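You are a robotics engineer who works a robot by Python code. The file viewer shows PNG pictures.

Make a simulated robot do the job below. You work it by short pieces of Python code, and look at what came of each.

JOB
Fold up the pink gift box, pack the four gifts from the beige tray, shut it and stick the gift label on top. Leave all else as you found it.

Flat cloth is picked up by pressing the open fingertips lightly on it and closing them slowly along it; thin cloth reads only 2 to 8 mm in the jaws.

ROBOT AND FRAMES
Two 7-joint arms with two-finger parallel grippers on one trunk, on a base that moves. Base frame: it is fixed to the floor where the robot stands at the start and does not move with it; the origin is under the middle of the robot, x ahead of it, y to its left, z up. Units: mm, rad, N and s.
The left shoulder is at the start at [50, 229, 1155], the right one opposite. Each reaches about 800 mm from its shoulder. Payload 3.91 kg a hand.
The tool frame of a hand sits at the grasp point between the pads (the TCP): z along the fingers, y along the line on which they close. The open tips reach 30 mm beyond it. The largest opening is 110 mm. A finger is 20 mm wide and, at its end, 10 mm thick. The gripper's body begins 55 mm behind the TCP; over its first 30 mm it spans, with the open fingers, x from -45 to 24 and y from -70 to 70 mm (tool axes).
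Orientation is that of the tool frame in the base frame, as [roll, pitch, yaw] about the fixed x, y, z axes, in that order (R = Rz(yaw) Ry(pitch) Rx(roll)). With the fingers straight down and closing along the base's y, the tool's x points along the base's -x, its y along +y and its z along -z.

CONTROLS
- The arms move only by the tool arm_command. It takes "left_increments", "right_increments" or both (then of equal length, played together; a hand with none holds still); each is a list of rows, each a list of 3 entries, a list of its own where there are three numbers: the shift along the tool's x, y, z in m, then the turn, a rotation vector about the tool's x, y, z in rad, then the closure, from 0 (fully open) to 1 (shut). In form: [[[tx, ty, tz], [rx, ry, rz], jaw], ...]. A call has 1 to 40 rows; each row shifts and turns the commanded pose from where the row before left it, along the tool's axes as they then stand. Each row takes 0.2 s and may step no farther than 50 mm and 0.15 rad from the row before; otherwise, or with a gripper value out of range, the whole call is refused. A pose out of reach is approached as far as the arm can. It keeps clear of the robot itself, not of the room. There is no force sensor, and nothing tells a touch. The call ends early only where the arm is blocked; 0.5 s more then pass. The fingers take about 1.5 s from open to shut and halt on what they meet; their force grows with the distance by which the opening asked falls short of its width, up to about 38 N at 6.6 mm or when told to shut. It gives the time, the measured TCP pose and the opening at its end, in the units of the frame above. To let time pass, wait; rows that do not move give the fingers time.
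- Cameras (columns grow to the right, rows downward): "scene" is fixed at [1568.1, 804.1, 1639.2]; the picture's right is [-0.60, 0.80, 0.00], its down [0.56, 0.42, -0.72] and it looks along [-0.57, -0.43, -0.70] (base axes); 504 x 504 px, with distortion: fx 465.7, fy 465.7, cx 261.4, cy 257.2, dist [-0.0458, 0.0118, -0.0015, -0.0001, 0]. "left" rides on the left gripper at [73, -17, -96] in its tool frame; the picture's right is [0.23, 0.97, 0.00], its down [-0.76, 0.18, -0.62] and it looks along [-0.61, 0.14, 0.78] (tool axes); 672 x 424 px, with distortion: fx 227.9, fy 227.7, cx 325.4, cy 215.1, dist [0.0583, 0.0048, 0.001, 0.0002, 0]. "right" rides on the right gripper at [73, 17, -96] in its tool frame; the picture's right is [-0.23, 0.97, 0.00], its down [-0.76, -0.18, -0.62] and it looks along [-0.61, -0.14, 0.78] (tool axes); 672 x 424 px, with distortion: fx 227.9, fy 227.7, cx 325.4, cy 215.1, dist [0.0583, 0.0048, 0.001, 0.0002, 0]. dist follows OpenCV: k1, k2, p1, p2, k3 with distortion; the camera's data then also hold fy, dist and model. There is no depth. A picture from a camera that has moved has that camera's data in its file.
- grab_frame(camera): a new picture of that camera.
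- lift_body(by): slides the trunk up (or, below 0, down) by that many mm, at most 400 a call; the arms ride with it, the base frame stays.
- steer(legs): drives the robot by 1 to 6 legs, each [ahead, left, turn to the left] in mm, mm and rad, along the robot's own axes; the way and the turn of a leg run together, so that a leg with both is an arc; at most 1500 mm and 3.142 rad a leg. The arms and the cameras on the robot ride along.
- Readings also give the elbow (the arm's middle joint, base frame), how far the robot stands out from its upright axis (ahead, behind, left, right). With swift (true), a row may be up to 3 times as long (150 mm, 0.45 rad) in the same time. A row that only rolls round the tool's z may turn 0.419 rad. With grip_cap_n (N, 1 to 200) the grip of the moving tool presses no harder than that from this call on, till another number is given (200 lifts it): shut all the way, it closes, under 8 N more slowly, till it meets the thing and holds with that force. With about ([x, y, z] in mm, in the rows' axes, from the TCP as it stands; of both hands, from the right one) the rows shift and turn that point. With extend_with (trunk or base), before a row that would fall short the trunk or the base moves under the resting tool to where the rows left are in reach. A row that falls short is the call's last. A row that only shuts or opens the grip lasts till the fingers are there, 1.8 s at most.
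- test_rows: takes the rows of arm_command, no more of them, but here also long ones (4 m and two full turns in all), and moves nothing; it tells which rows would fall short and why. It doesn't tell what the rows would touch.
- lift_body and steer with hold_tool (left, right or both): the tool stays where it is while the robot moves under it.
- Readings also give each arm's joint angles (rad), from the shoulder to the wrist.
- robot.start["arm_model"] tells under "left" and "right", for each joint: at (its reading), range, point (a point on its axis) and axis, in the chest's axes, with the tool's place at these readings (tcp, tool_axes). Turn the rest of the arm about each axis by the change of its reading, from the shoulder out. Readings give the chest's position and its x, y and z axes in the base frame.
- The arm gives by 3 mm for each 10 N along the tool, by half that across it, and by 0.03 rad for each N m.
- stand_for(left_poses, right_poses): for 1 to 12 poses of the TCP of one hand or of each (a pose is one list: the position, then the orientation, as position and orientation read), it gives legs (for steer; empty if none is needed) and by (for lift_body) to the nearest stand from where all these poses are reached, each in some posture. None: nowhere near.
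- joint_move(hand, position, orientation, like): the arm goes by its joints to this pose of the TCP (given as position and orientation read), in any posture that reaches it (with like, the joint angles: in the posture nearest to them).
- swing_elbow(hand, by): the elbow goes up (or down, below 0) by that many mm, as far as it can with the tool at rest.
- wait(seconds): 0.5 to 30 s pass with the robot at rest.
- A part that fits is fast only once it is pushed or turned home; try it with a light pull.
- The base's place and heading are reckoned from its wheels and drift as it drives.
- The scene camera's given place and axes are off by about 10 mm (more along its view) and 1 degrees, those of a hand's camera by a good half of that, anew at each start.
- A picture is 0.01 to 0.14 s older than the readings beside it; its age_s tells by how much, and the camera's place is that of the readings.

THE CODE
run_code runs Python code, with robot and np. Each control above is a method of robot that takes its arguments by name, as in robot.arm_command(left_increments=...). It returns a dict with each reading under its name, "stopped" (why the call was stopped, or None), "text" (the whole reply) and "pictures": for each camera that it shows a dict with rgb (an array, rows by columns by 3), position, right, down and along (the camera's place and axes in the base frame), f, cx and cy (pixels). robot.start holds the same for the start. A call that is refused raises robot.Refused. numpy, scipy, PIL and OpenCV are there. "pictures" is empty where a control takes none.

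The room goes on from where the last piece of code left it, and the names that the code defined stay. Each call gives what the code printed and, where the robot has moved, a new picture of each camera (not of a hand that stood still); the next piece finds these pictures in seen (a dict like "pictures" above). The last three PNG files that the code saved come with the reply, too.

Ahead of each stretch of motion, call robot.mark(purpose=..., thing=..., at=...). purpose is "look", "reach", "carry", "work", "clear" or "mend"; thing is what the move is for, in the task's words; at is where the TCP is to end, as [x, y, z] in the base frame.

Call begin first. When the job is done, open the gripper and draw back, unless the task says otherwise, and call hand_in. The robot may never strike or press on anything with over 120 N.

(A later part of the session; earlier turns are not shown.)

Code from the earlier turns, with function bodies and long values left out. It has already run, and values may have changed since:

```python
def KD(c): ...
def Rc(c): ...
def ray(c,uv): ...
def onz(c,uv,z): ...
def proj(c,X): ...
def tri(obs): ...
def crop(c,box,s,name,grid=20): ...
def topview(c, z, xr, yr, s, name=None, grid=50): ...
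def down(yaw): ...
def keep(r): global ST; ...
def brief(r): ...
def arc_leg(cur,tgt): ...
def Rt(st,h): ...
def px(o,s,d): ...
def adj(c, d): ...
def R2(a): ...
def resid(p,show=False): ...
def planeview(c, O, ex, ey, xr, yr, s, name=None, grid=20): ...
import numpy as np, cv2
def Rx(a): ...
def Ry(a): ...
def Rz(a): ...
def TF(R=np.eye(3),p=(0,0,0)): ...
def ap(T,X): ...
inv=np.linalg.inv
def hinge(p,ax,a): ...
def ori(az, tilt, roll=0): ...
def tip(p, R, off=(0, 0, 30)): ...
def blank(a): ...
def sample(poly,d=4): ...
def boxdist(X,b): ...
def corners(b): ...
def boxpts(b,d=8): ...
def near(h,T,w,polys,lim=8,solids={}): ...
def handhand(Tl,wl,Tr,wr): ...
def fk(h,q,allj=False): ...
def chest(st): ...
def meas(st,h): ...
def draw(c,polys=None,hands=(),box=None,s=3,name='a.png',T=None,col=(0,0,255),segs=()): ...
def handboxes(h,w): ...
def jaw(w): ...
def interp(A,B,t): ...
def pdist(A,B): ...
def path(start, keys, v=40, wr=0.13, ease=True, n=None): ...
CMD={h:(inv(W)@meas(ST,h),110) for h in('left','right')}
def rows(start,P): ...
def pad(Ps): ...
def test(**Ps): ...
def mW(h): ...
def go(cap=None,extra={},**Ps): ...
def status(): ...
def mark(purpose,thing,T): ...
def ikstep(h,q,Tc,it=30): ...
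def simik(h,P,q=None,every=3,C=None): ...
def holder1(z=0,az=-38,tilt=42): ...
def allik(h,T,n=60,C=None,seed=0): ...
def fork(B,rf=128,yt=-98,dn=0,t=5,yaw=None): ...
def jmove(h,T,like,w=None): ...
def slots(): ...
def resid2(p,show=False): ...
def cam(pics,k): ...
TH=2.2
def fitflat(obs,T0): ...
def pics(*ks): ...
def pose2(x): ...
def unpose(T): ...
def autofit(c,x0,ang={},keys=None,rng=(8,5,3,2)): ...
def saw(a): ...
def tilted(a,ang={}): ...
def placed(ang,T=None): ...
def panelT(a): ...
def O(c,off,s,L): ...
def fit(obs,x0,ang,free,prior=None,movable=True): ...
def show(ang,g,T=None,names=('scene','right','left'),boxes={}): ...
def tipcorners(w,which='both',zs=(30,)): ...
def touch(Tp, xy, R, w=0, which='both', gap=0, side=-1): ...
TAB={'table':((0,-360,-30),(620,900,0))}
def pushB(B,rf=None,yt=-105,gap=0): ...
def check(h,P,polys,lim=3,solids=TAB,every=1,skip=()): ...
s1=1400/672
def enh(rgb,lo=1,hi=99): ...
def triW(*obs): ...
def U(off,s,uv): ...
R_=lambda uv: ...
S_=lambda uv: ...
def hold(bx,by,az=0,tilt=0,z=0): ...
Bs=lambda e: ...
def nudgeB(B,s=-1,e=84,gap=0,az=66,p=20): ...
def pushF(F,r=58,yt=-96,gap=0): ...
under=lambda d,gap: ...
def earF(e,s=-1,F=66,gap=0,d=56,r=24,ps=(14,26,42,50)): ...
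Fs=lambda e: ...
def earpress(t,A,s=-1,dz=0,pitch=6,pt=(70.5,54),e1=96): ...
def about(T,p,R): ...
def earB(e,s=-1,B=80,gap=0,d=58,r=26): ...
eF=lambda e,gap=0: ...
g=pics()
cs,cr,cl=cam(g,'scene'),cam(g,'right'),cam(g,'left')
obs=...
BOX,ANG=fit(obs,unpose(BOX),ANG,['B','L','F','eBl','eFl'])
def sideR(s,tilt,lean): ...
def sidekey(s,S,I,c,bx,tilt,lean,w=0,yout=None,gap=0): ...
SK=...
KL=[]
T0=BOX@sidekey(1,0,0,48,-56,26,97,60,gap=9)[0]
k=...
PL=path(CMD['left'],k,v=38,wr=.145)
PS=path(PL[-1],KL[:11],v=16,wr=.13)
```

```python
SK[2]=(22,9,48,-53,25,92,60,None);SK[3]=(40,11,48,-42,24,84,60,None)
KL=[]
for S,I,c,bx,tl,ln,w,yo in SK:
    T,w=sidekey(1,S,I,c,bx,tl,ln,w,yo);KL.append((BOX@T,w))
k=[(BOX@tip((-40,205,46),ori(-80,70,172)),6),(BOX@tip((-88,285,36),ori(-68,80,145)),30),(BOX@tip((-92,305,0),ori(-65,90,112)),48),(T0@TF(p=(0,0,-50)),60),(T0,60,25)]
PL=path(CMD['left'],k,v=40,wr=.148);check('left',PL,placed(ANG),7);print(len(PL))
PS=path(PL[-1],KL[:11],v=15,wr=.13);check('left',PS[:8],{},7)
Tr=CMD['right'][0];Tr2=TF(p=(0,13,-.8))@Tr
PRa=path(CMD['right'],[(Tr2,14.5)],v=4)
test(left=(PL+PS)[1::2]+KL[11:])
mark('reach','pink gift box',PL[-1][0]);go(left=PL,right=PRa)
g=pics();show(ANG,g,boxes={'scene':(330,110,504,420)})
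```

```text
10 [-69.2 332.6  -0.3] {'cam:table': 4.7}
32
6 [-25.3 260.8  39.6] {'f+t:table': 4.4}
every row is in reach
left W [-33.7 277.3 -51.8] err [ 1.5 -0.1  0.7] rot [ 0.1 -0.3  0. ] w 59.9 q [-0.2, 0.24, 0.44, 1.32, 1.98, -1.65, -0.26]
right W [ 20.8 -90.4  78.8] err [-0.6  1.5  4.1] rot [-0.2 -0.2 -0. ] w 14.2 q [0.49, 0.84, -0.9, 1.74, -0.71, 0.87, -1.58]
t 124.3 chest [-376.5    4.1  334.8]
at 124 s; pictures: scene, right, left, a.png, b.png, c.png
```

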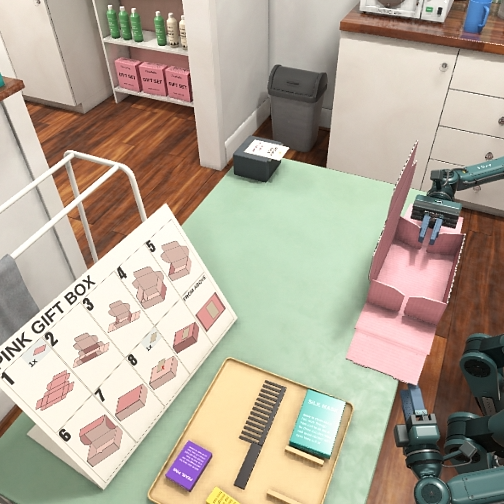

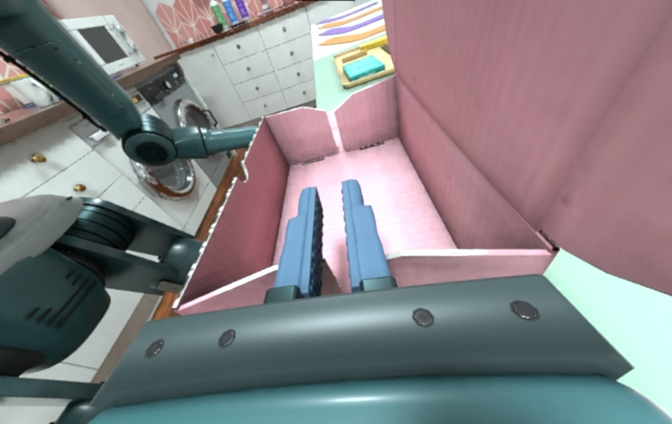

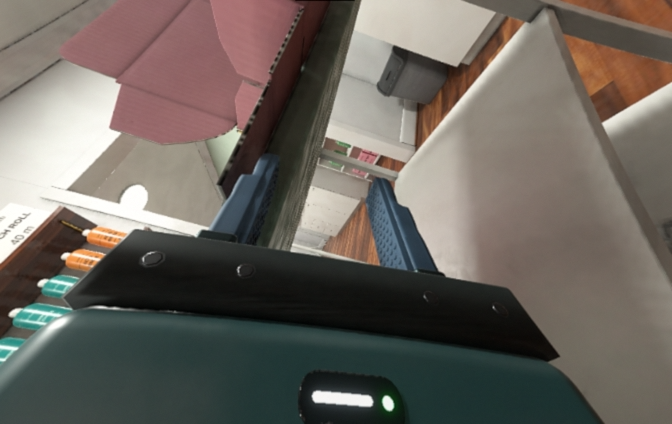

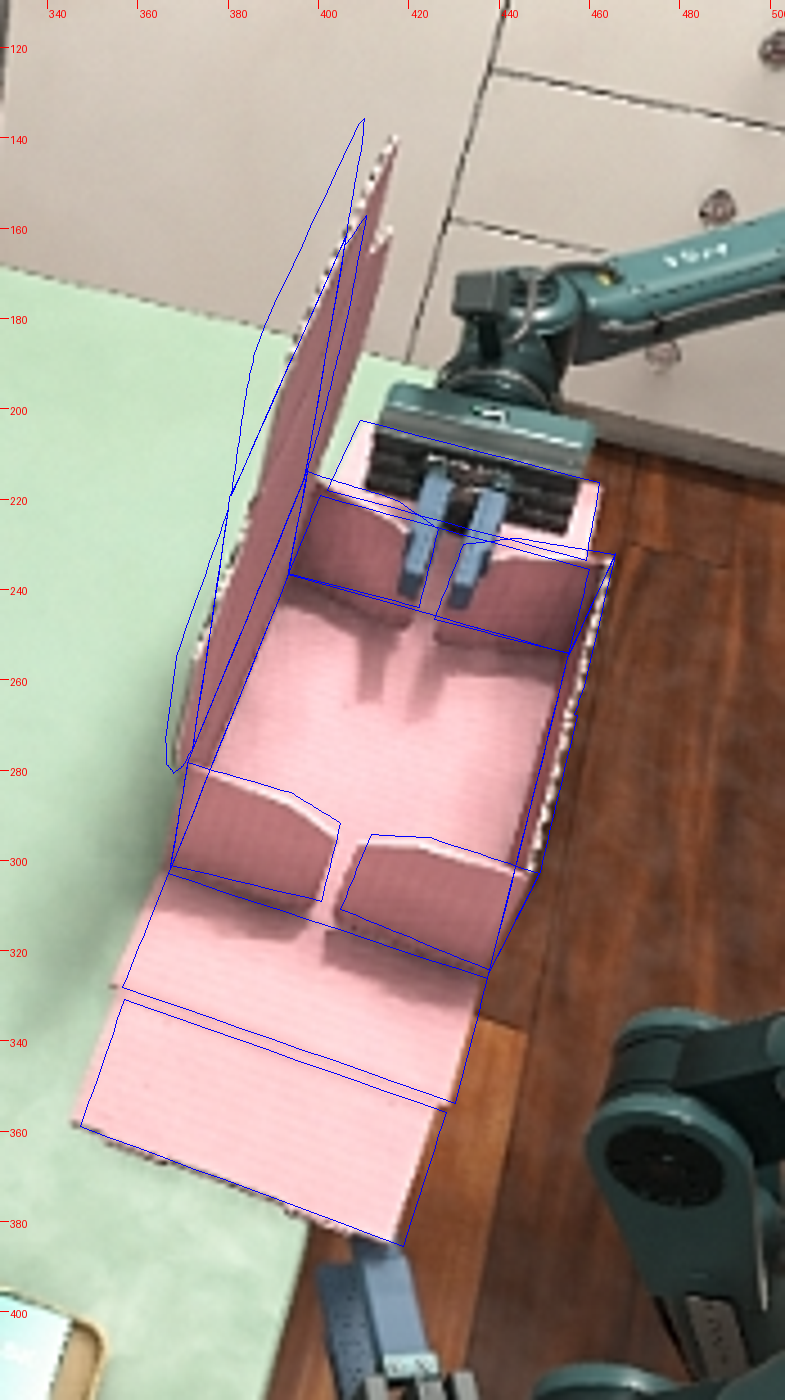

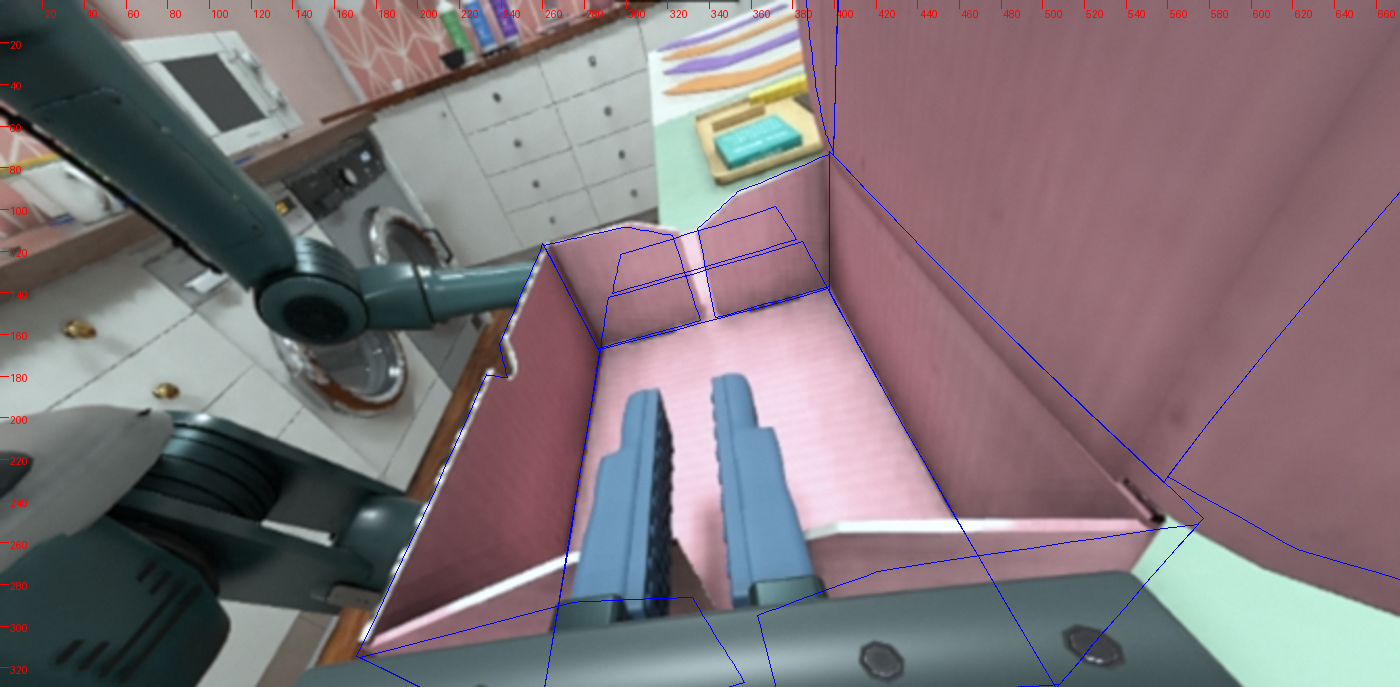

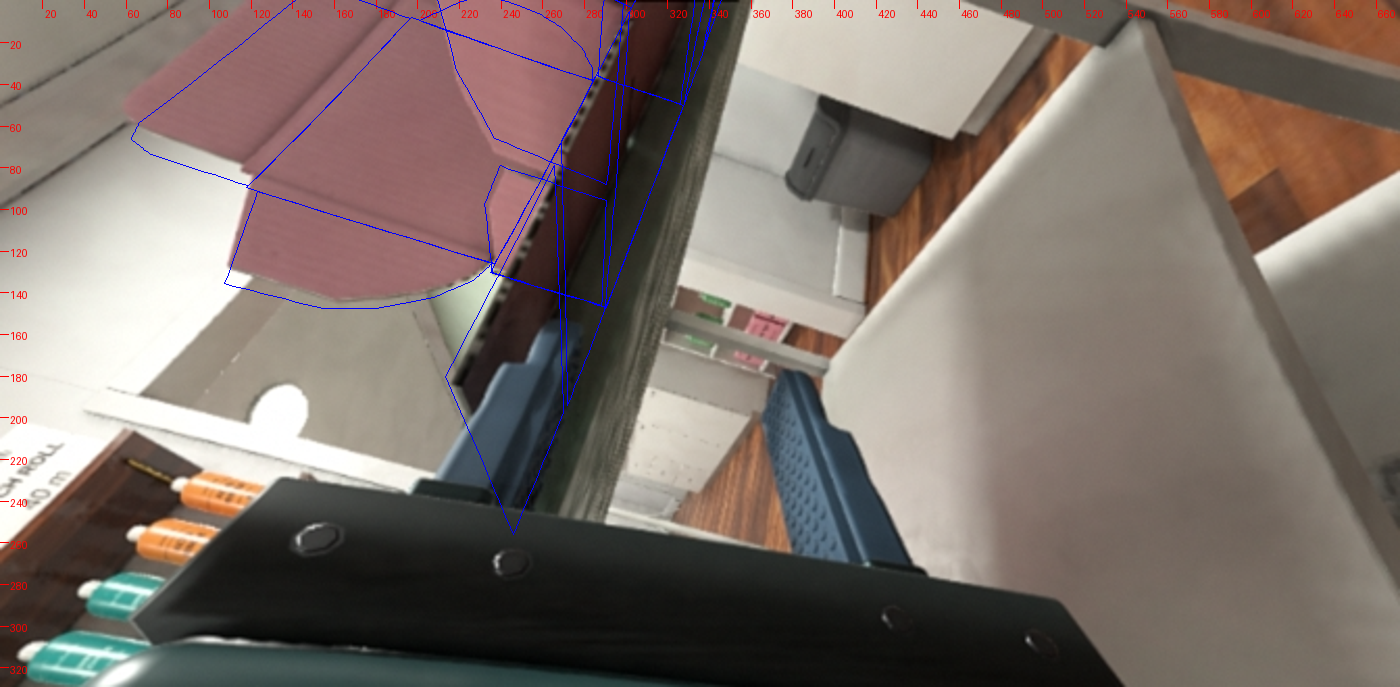

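```python
cs,cr,cl=cam(g,'scene'),cam(g,'right'),cam(g,'left')
obs=O(cs,(330,110),1400/310,[('Il',(73,283),(72,1124)),('Il',(-73,283),(395,1244)),('Ir',(-73,-283),(601,488)),('F',(-157,-120),(611,562)),('F',(-157,120),(529,877)),('Sl',(79.8,203),(112,988)),('Dr',(281,-184),(391,228)),('eBl',(138.6,194.5),(339,837)),('eFl',(-138.6,194.5),(359,843))])
obs+=O(cr,(0,0),s1,[('F',(-157,-120),(363,640)),('B',(157.5,-120),(1160,518)),('F',(-157,120),(545,243)),('B',(157.5,120),(828,153))])
obs+=O(cl,(0,0),s1,[('L',(311.5,111),(242,172)),('Dl',(281,184),(228,264)),('Il',(-73,283),(455,384))])
BOX,ANG=fit(obs,unpose(BOX),ANG,['B','L','F','eBl','eFl'])
```

```text
pose [27.5 -0.6 -2.1] {'B': 90.7, 'L': -1.3, 'F': 88.2, 'eBl': 92.0, 'eFl': 89.9} 
res [ 0.2 -0.  -0.2  0.5  0.5 -0.3  0.8 -1.3  0.8 -0.7  0.3  0.3 -0.8 -1.6  0.2  0.1  0.5  0.2  0.1  2.4  0.3  1.2  1.6 -1.1 -1.7 -0.4 -2.8  0.3 -6.5  5.2 -4.3
  3.1]
at 124 s; pictures: none, as the robot has not moved
```

```python
Tr=CMD['right'][0];Tr2=TF(p=(1.9,0,.7))@about(Tr,ap(Tr,(-10,0,-8)),Ry(-2))
KL=[]
for S,I,c,bx,tl,ln,w,yo in SK:
    T,w=sidekey(1,S,I,c,bx,tl,ln,w,yo);KL.append((BOX@T,w))
PS=path(CMD['left'],KL[:7],v=15,wr=.13)
mark('work','pink gift box',KL[-1][0]);go(left=PS,right=[(Tr2,18.2)])
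g=pics();ANG.update(B=88.5,Sl=90,Il=14);show(ANG,g,boxes={'scene':(330,110,504,420)})
```

```text
left W [  8.3 161.5 120. ] err [-0.3  0.  -1.3] rot [-0.1 -0.4  0. ] w 59.6 q [0.05, 0.56, 0.04, 2.24, 1.33, -1.47, 0.7]
right W [ 25.7 -91.   79.3] err [2.8 0.9 3.9] rot [ 0.1 -0.  -0.1] w 17.6 q [0.49, 0.83, -0.89, 1.72, -0.71, 0.87, -1.61]
t 128.8 chest [-376.2    4.1  334.8]
at 129 s; pictures: scene, right, left, a.png, b.png, c.png
```

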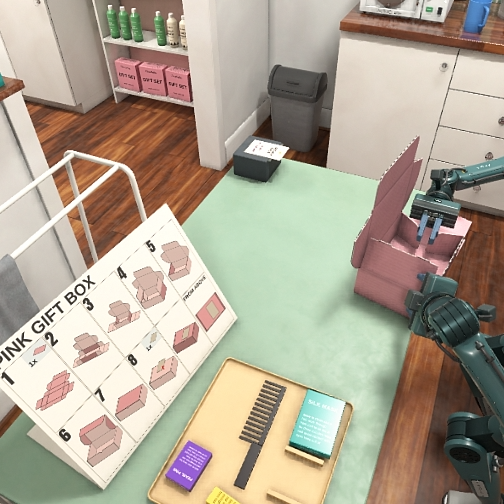

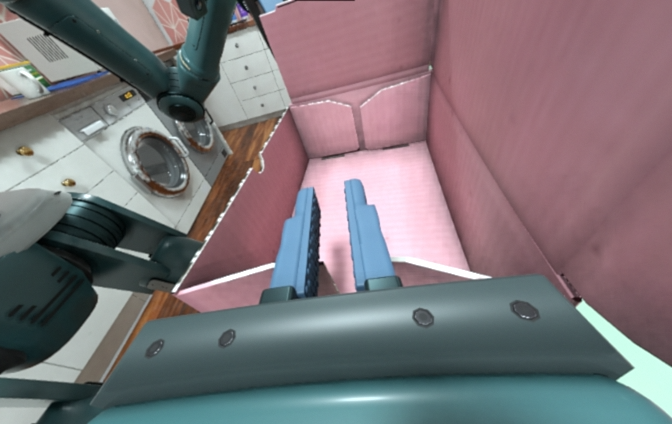

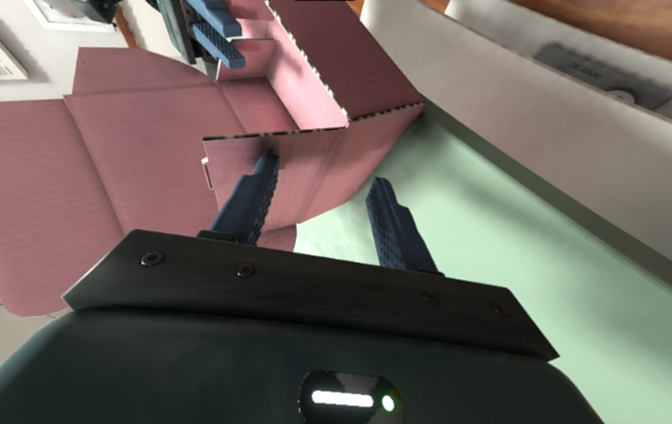

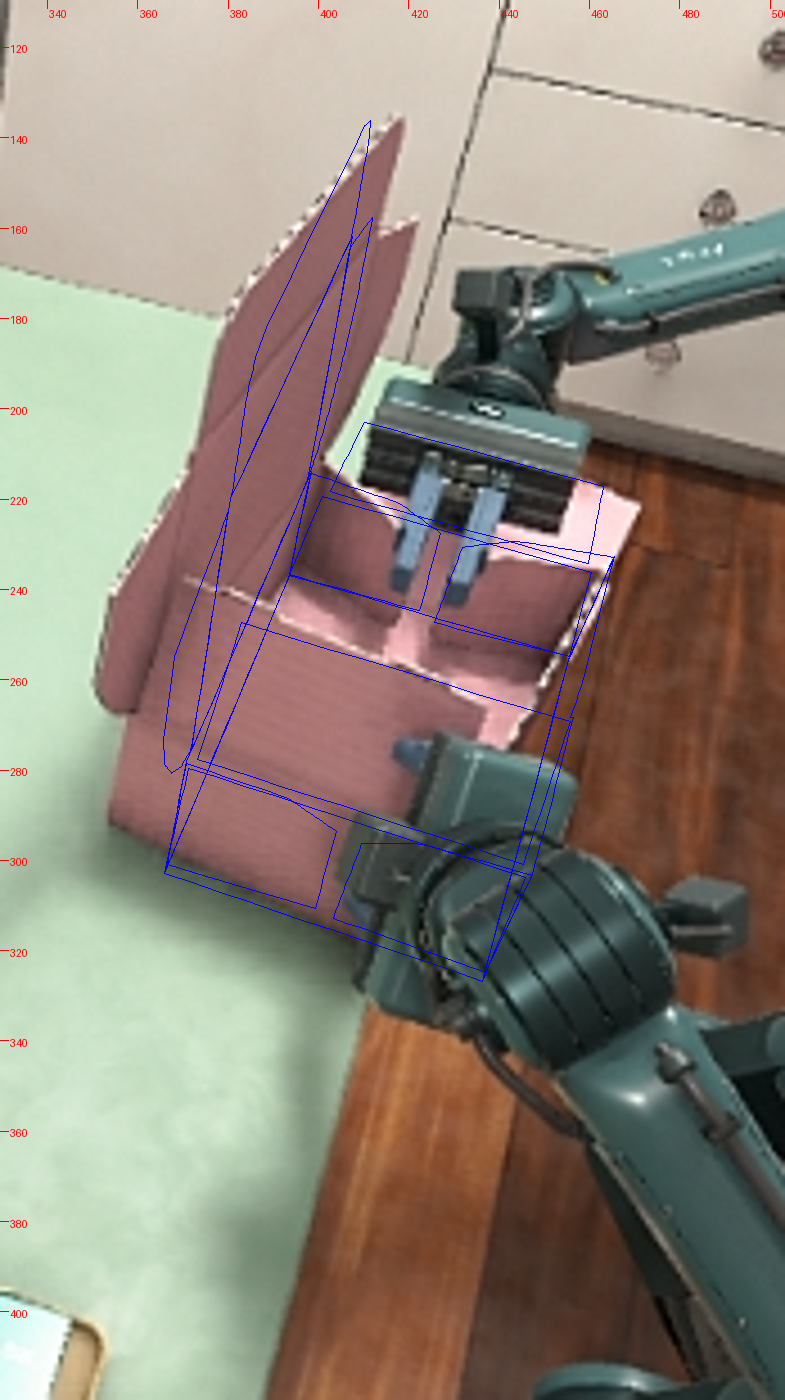

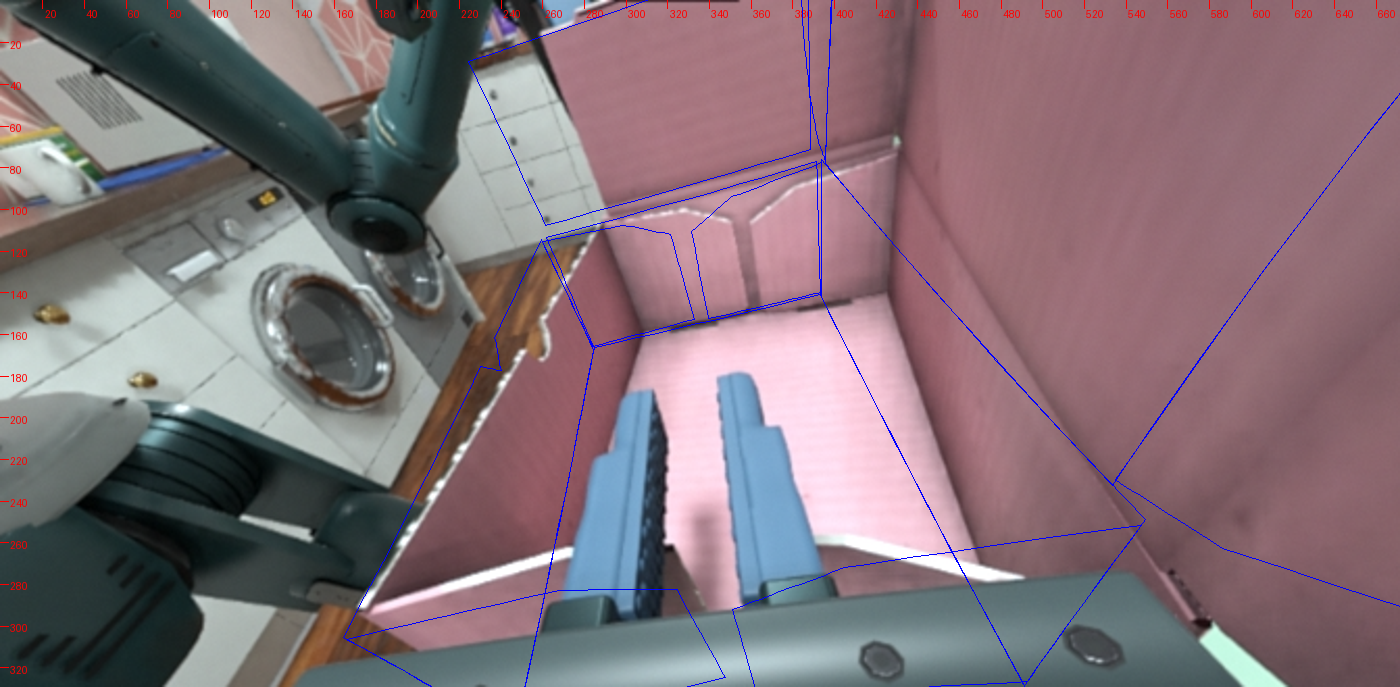

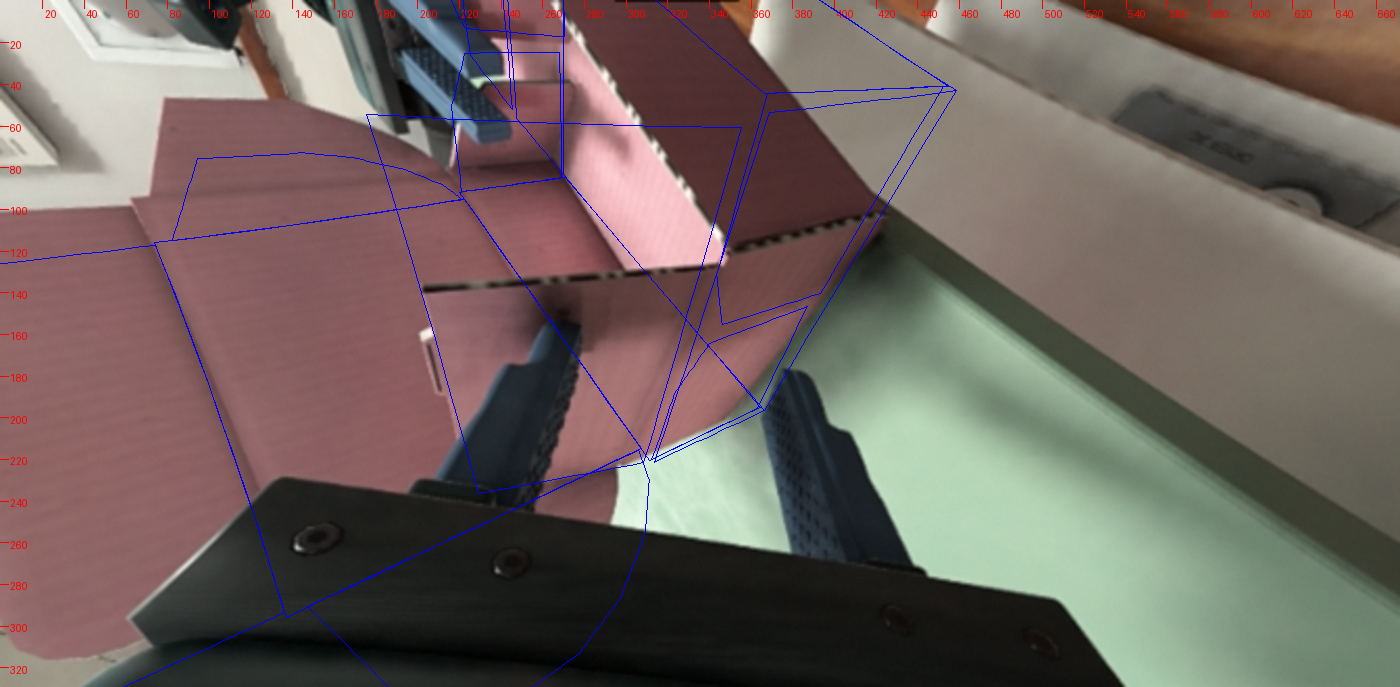

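```python
import inspect
print(SK); print(ANG); print(unpose(BOX))
status()
```

```text
[(0, 0, 48, -56, 26, 97, 60, None), (8, 5, 48, -54, 26, 96, 60, None), (22, 9, 48, -53, 25, 92, 60, None), (40, 11, 48, -42, 24, 84, 60, None), (58, 12, 47, -32, 22, 73, 60, None), (75, 13, 46, -24, 20, 62, 60, None), (90, 14, 45, -16, 17, 51, 60, None), (90, 35, 44, -12, 14, 40, 62, None), (90, 55, 43, -9, 12, 30, 64, None), (90, 75, 42, -7, 10, 21, 0, 147), (90, 92, 42, -6, 8, 15, 0, 136), (90, 108, 42, -5, 6, 11, 0, 128), (90, 125, 44, -5, 5, 7, 0, 126.5), (90, 142, 47, -5, 4, 3, 0, 126.5), (90, 158, 50, -5, 4, 0, 0, 126)]
{'B': 88.5, 'L': -1.3, 'eBl': 92.0, 'eBr': 90.7, 'Dr': -0.9, 'F': 88.2, 'eFr': 96.0, 'eFl': 89.9, 'Sl': 90, 'Il': 14}
[27.5 -0.6 -2.1]
left W [  8.3 161.5 120. ] err [-0.3  0.  -1.3] rot [-0.1 -0.4  0. ] w 59.6 q [0.05, 0.56, 0.04, 2.24, 1.33, -1.47, 0.7]
right W [ 25.7 -91.   79.3] err [2.8 0.9 3.9] rot [ 0.1 -0.  -0.1] w 17.6 q [0.49, 0.83, -0.89, 1.72, -0.71, 0.87, -1.61]
t 128.8 chest [-376.2    4.1  334.8]
at 129 s; pictures: none, as the robot has not moved
```

```python
import dis
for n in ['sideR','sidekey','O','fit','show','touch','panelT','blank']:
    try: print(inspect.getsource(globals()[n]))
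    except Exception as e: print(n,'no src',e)
g=pics()
print(g.keys(), g['scene']['rgb'].shape)
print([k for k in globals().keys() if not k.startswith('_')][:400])
```

```text
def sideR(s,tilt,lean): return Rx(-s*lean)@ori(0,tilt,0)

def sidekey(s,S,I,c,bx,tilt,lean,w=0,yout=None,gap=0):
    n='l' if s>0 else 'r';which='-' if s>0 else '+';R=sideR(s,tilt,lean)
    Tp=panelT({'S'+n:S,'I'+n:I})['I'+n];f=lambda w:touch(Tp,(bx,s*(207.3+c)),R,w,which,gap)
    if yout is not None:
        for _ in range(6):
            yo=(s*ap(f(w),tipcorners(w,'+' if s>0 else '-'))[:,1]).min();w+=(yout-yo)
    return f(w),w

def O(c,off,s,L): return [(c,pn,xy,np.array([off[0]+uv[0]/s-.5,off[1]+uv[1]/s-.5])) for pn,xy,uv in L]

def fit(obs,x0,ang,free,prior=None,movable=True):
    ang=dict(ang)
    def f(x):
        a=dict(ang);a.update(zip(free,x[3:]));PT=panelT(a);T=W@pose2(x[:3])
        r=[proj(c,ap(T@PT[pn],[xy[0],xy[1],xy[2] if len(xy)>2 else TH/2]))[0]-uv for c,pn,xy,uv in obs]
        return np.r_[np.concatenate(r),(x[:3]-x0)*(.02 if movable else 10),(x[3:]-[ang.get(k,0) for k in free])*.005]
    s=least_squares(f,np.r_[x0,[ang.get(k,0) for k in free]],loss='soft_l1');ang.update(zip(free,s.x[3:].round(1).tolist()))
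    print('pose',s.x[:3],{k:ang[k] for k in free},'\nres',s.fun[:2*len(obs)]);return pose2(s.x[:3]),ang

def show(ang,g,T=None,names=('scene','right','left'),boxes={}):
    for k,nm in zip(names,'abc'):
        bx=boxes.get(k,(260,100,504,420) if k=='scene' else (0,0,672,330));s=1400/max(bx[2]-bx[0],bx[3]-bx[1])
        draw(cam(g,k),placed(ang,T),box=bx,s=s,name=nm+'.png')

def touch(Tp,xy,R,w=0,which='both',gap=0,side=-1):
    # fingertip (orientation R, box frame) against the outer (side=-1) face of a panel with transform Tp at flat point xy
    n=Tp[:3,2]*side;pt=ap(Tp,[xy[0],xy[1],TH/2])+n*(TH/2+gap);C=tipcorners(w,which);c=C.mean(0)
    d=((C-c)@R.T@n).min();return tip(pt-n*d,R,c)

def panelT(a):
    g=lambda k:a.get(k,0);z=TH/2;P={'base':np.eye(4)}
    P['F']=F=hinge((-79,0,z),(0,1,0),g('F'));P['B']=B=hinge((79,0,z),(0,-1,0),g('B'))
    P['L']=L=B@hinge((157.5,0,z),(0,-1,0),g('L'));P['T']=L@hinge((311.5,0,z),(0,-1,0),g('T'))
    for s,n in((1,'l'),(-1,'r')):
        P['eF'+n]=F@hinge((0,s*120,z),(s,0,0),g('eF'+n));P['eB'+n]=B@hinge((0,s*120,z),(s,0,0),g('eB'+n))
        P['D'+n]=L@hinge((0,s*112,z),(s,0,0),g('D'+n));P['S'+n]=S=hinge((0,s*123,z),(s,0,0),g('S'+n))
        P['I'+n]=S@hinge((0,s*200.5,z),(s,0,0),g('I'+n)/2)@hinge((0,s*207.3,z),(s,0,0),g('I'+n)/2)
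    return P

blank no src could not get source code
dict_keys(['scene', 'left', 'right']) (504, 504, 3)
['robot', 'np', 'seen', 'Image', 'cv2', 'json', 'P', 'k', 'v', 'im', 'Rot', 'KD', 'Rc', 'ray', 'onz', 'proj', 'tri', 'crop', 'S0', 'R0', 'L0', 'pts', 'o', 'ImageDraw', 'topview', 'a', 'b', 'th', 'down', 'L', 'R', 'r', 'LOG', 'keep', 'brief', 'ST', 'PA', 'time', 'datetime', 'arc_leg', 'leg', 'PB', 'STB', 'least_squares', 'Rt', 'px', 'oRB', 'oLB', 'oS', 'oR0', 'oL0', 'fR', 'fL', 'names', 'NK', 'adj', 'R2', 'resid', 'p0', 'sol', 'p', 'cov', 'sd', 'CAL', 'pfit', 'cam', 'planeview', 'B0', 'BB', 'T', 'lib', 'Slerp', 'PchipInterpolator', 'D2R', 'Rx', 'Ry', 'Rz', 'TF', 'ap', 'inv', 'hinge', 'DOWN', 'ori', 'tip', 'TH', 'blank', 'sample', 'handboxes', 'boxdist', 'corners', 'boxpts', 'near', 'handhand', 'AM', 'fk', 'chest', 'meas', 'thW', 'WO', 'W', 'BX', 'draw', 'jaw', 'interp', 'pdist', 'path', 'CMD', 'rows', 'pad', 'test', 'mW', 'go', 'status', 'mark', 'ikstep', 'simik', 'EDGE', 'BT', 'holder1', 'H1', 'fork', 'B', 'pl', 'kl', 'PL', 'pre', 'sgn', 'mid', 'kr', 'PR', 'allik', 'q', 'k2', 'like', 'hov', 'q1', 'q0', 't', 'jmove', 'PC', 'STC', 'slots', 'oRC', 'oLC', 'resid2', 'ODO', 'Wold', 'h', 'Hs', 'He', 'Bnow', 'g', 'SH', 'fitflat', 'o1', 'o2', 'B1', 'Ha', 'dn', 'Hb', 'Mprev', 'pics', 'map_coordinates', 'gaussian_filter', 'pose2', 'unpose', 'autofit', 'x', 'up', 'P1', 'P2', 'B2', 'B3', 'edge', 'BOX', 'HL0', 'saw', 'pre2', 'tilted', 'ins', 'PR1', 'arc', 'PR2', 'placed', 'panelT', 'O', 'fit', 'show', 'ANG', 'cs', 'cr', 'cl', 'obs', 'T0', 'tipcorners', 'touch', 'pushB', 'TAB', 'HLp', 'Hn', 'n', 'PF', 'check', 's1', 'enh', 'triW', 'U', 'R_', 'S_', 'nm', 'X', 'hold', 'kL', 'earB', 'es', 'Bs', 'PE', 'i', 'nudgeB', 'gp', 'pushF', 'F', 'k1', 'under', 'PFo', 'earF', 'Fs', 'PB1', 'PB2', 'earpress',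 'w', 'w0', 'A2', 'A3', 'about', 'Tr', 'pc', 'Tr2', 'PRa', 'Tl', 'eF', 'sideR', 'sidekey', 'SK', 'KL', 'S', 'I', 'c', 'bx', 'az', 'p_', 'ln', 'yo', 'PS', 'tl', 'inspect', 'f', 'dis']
at 129 s; pictures: none, as the robot has not moved
```

```python
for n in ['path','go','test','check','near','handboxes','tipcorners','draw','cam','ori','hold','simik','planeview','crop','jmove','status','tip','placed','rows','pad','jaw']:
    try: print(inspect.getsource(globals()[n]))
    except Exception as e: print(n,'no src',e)
print(blank({}))
cs,cr,cl=cam(g,'scene'),cam(g,'right'),cam(g,'left')
obs=O(cs,(330,110),1400/310,[('Ir',(-73,-283.6),(641,507)),('Dr',(281,-184),(417,218)),('Dl',(281,184),(108,592))])
obs+=O(cr,(0,0),s1,[('F',(-157,-120),(362,607)),('F',(-157,120),(604,224)),('B',(157.5,120),(898,150)),('base',(79,122),(889,293)),('base',(-79,122),(642,339)),('B',(157.5,-120),(1205,625))])
obs+=O(cl,(0,0),s1,[('Il',(-73,283.6),(423,289)),('F',(-157,120),(728,250)),('base',(-79,123),(886,215))])
Bn,An=fit(obs,np.array([45,-5,-10.5]),ANG,['F','B','L','Sl','Il'])
show(An,g,T=Bn,boxes={'scene':(300,110,504,420)})
```

```text
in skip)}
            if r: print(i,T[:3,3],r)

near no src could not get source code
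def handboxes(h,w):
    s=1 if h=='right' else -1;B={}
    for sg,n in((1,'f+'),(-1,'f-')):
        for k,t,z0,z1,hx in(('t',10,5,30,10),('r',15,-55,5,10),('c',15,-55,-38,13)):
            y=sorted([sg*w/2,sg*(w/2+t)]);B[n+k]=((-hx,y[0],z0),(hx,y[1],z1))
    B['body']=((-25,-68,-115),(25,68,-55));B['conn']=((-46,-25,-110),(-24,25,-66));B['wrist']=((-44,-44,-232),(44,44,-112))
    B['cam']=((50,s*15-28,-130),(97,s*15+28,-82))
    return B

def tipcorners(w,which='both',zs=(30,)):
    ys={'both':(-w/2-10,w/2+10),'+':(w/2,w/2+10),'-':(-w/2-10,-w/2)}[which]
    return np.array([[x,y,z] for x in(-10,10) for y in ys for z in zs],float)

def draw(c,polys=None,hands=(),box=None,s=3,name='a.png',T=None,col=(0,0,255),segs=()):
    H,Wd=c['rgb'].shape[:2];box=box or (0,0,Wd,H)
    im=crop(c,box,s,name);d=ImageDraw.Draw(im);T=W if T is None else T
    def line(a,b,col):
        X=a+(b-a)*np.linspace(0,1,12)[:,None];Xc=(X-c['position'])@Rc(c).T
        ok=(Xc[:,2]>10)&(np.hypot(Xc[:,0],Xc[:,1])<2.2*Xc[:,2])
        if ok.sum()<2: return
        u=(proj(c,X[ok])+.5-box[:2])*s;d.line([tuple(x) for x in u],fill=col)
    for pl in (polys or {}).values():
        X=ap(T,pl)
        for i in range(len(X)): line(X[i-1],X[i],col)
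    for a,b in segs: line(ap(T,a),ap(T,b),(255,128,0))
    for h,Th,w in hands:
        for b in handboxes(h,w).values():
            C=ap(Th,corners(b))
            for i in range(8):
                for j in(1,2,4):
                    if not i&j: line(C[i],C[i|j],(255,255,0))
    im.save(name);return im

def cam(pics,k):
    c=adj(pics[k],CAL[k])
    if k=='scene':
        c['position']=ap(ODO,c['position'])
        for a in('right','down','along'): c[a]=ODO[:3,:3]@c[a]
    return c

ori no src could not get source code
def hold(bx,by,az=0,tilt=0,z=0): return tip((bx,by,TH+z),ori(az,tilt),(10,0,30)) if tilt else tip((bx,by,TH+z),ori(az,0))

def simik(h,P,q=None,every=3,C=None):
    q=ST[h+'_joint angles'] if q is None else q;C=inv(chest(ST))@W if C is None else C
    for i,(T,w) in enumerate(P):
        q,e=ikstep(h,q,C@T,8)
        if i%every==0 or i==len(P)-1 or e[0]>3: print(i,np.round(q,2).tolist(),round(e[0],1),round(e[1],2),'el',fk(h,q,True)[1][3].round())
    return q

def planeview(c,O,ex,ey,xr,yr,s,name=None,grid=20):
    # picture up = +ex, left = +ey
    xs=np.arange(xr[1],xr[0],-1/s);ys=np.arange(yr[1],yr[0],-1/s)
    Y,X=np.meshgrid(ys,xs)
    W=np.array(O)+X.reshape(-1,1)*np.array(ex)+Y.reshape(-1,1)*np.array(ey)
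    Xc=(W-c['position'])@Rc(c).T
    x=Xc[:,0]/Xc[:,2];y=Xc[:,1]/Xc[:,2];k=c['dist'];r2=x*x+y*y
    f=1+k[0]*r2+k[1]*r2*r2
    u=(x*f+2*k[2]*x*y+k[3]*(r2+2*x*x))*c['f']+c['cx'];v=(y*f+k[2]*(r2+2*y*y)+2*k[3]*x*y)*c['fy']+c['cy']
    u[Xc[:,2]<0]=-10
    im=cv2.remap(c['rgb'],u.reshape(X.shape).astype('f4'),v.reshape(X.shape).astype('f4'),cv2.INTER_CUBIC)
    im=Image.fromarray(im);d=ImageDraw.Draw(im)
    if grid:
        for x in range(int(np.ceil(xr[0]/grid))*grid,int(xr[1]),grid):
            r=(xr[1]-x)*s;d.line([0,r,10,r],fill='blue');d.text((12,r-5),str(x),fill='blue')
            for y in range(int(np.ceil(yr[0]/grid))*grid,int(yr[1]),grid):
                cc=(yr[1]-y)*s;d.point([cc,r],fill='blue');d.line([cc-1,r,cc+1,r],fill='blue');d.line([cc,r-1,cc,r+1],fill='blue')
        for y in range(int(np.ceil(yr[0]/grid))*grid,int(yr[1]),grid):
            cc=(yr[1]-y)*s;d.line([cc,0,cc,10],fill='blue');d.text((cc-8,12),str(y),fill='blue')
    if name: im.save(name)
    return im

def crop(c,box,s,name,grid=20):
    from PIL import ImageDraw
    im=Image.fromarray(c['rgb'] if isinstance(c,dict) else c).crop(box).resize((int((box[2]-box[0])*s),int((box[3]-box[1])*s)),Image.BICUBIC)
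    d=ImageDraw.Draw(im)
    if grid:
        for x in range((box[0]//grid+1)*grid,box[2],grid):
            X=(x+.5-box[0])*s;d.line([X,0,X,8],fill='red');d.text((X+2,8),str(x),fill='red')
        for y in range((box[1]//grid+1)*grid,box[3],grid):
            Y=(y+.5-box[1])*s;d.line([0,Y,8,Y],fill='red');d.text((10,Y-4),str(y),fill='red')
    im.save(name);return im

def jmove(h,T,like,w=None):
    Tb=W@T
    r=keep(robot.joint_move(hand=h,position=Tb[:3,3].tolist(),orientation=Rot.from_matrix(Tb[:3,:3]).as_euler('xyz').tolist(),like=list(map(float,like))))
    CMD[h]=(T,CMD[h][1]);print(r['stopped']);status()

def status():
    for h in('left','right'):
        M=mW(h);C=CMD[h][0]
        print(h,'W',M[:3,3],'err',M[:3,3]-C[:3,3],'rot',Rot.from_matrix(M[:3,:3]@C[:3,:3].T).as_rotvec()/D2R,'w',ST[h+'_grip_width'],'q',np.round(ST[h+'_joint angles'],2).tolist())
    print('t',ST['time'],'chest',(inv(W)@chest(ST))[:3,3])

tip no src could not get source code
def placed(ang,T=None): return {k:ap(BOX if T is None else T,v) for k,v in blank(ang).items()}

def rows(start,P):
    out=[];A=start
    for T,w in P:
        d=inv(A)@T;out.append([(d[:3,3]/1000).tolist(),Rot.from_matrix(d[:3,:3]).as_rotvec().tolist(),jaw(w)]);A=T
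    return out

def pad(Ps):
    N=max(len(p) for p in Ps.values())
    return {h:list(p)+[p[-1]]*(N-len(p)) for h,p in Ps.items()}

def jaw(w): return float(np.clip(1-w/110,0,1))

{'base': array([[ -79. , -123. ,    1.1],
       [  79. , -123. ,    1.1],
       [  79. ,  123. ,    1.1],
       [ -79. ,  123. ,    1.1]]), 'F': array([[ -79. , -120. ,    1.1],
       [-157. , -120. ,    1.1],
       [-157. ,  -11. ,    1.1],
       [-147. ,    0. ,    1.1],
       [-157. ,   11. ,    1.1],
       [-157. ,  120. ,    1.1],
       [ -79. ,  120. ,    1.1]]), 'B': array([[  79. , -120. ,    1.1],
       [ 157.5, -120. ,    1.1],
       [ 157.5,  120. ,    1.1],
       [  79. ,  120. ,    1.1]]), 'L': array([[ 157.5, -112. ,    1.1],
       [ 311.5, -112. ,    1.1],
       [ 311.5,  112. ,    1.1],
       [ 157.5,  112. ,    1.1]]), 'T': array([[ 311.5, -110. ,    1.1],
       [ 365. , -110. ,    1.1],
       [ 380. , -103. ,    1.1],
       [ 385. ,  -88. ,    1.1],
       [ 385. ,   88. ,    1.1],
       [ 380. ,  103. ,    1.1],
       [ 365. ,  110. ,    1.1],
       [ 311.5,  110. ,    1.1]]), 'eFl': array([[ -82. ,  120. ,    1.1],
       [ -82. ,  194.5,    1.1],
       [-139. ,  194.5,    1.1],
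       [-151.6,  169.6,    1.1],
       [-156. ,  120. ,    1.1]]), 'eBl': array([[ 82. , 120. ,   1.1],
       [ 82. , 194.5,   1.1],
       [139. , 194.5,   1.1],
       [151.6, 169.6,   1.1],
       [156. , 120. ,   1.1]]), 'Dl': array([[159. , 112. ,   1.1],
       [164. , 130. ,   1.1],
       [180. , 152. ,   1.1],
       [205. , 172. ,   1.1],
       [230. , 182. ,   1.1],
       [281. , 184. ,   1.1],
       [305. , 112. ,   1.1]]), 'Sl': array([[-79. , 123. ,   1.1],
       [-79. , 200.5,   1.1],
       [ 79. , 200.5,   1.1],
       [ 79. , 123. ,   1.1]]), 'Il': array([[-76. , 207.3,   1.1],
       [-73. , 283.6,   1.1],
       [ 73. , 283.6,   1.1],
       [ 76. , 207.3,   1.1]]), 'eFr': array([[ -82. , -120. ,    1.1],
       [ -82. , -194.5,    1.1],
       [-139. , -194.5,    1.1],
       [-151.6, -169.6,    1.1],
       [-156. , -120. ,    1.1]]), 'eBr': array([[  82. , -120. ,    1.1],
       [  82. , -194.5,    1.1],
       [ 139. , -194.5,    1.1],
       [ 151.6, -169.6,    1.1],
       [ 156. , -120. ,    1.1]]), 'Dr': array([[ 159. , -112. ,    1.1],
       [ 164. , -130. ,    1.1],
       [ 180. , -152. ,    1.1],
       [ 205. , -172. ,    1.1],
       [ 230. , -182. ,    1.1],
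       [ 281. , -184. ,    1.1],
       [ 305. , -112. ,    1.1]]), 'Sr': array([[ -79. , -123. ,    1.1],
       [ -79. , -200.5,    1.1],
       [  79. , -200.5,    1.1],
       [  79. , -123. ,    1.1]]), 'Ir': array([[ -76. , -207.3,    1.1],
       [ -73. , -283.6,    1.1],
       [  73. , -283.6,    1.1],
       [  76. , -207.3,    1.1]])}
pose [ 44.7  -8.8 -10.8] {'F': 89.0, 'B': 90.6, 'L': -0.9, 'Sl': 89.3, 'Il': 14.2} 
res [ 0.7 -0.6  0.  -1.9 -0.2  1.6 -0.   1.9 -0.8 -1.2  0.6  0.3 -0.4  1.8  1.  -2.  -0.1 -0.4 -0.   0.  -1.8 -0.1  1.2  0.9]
at 129 s; pictures: a.png, b.png, c.png
```

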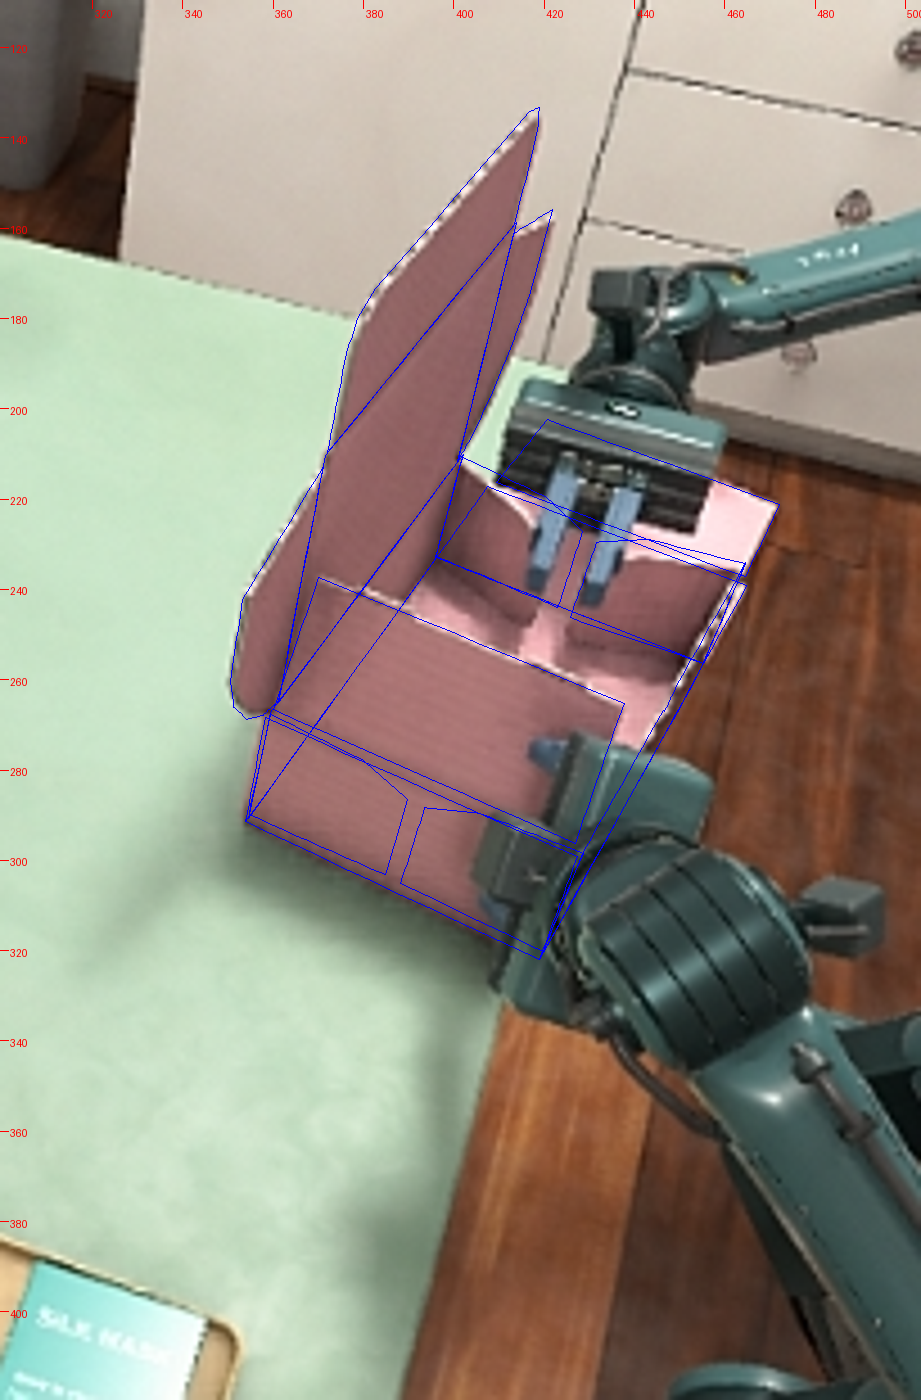

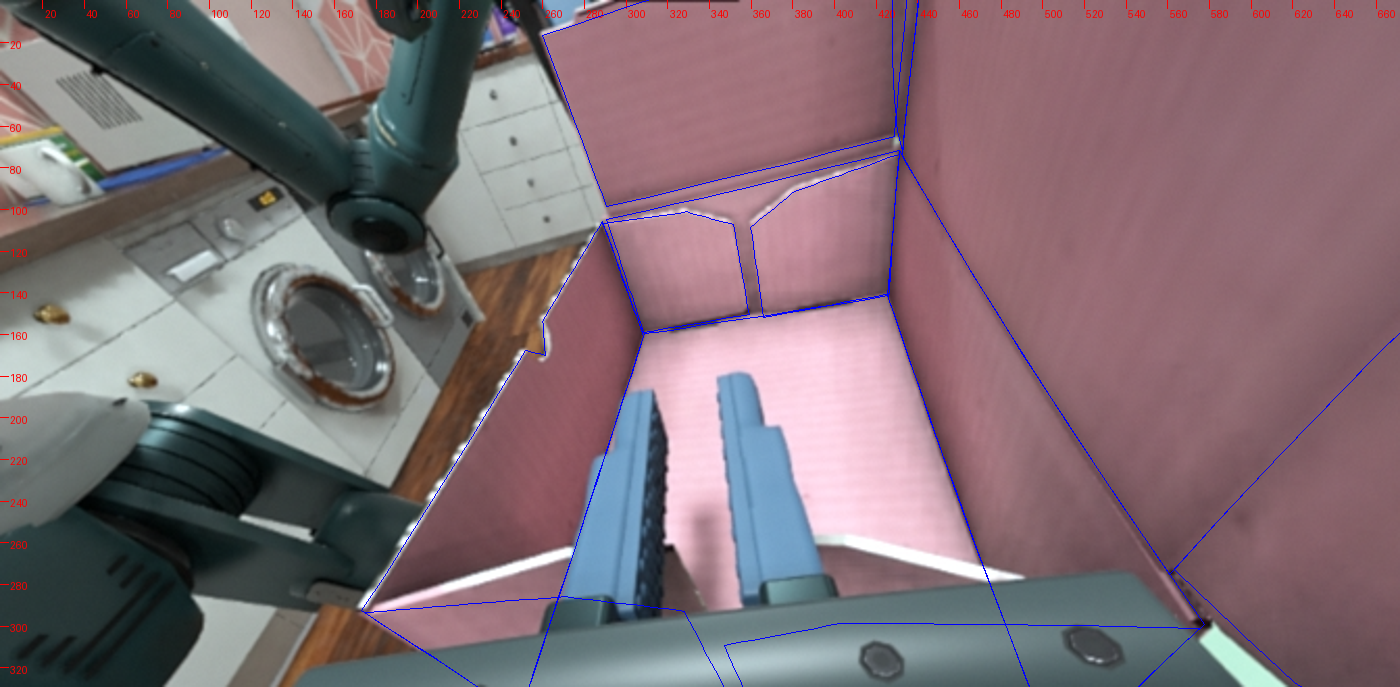

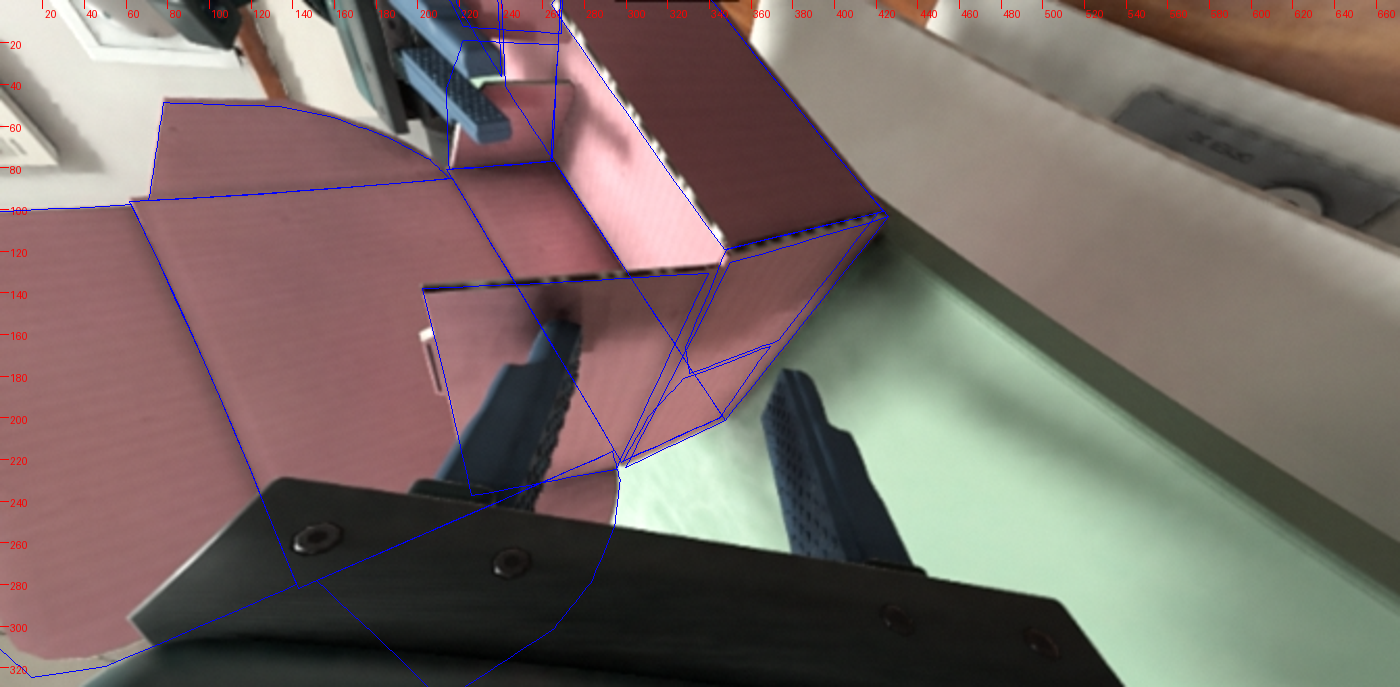

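```python
BOX=Bn;ANG=dict(An);ANG.update(eFr=106,eBr=106)
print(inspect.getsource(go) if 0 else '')
Hb=inv(BOX)@mW('left');Tp=panelT(ANG)['Il']
print('tip corners in panel frame');print(ap(inv(Tp)@Hb,tipcorners(60,'-')))
print('right tips in box');print(ap(inv(BOX)@mW('right'),tipcorners(18,'both')))
SK2=[(90,35,44,-45,14,40,62,None),(90,55,43,-44,12,30,64,None),(90,75,42,-43,10,21,0,147),(90,92,42,-43,8,15,0,136),(90,108,42,-43,6,11,0,128),(90,125,44,-43,5,7,0,126.5),(90,142,47,-43,4,3,0,126.5),(90,158,50,-43,4,0,0,126)]
K2=[]
for S,I,c,bx,tl,ln,w,yo in SK2:
    T,w=sidekey(1,S,I,c,bx,tl,ln,w,yo);T=BOX@T;K2.append((T,w))
    a=dict(ANG,Sl=S,Il=I)
    print(I,T[:3,3],round(w,1),near('left',T,w,placed(a),6,TAB),handhand(T,w,*CMD['right']))
P=path(CMD['left'],K2[:4],v=12,wr=0.08)
print(len(P));simik('left',P);test(left=P)
```

```text
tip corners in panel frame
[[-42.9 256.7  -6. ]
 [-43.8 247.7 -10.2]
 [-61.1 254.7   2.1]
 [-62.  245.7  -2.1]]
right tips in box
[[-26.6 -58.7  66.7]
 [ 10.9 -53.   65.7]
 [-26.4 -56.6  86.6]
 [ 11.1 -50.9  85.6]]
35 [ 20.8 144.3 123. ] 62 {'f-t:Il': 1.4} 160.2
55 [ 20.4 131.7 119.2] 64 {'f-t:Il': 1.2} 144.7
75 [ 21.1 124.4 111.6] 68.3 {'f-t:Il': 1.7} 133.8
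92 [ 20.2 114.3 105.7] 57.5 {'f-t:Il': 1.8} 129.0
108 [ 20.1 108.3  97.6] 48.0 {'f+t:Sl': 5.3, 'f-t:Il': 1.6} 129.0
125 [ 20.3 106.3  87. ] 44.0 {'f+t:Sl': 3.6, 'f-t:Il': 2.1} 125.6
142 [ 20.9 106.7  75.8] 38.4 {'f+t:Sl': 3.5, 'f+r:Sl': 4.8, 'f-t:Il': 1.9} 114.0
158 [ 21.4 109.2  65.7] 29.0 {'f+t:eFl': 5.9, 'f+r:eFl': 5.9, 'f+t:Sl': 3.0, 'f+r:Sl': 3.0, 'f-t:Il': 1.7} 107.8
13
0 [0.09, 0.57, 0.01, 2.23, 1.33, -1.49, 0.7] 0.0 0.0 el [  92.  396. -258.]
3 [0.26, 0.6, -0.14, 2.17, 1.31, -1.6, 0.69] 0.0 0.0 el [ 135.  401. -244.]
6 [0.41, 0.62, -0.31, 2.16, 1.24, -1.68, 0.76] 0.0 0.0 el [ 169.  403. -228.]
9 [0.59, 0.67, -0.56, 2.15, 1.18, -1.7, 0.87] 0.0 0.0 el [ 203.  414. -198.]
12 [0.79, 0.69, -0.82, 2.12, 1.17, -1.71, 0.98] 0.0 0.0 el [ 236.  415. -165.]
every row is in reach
at 129 s; pictures: scene
```

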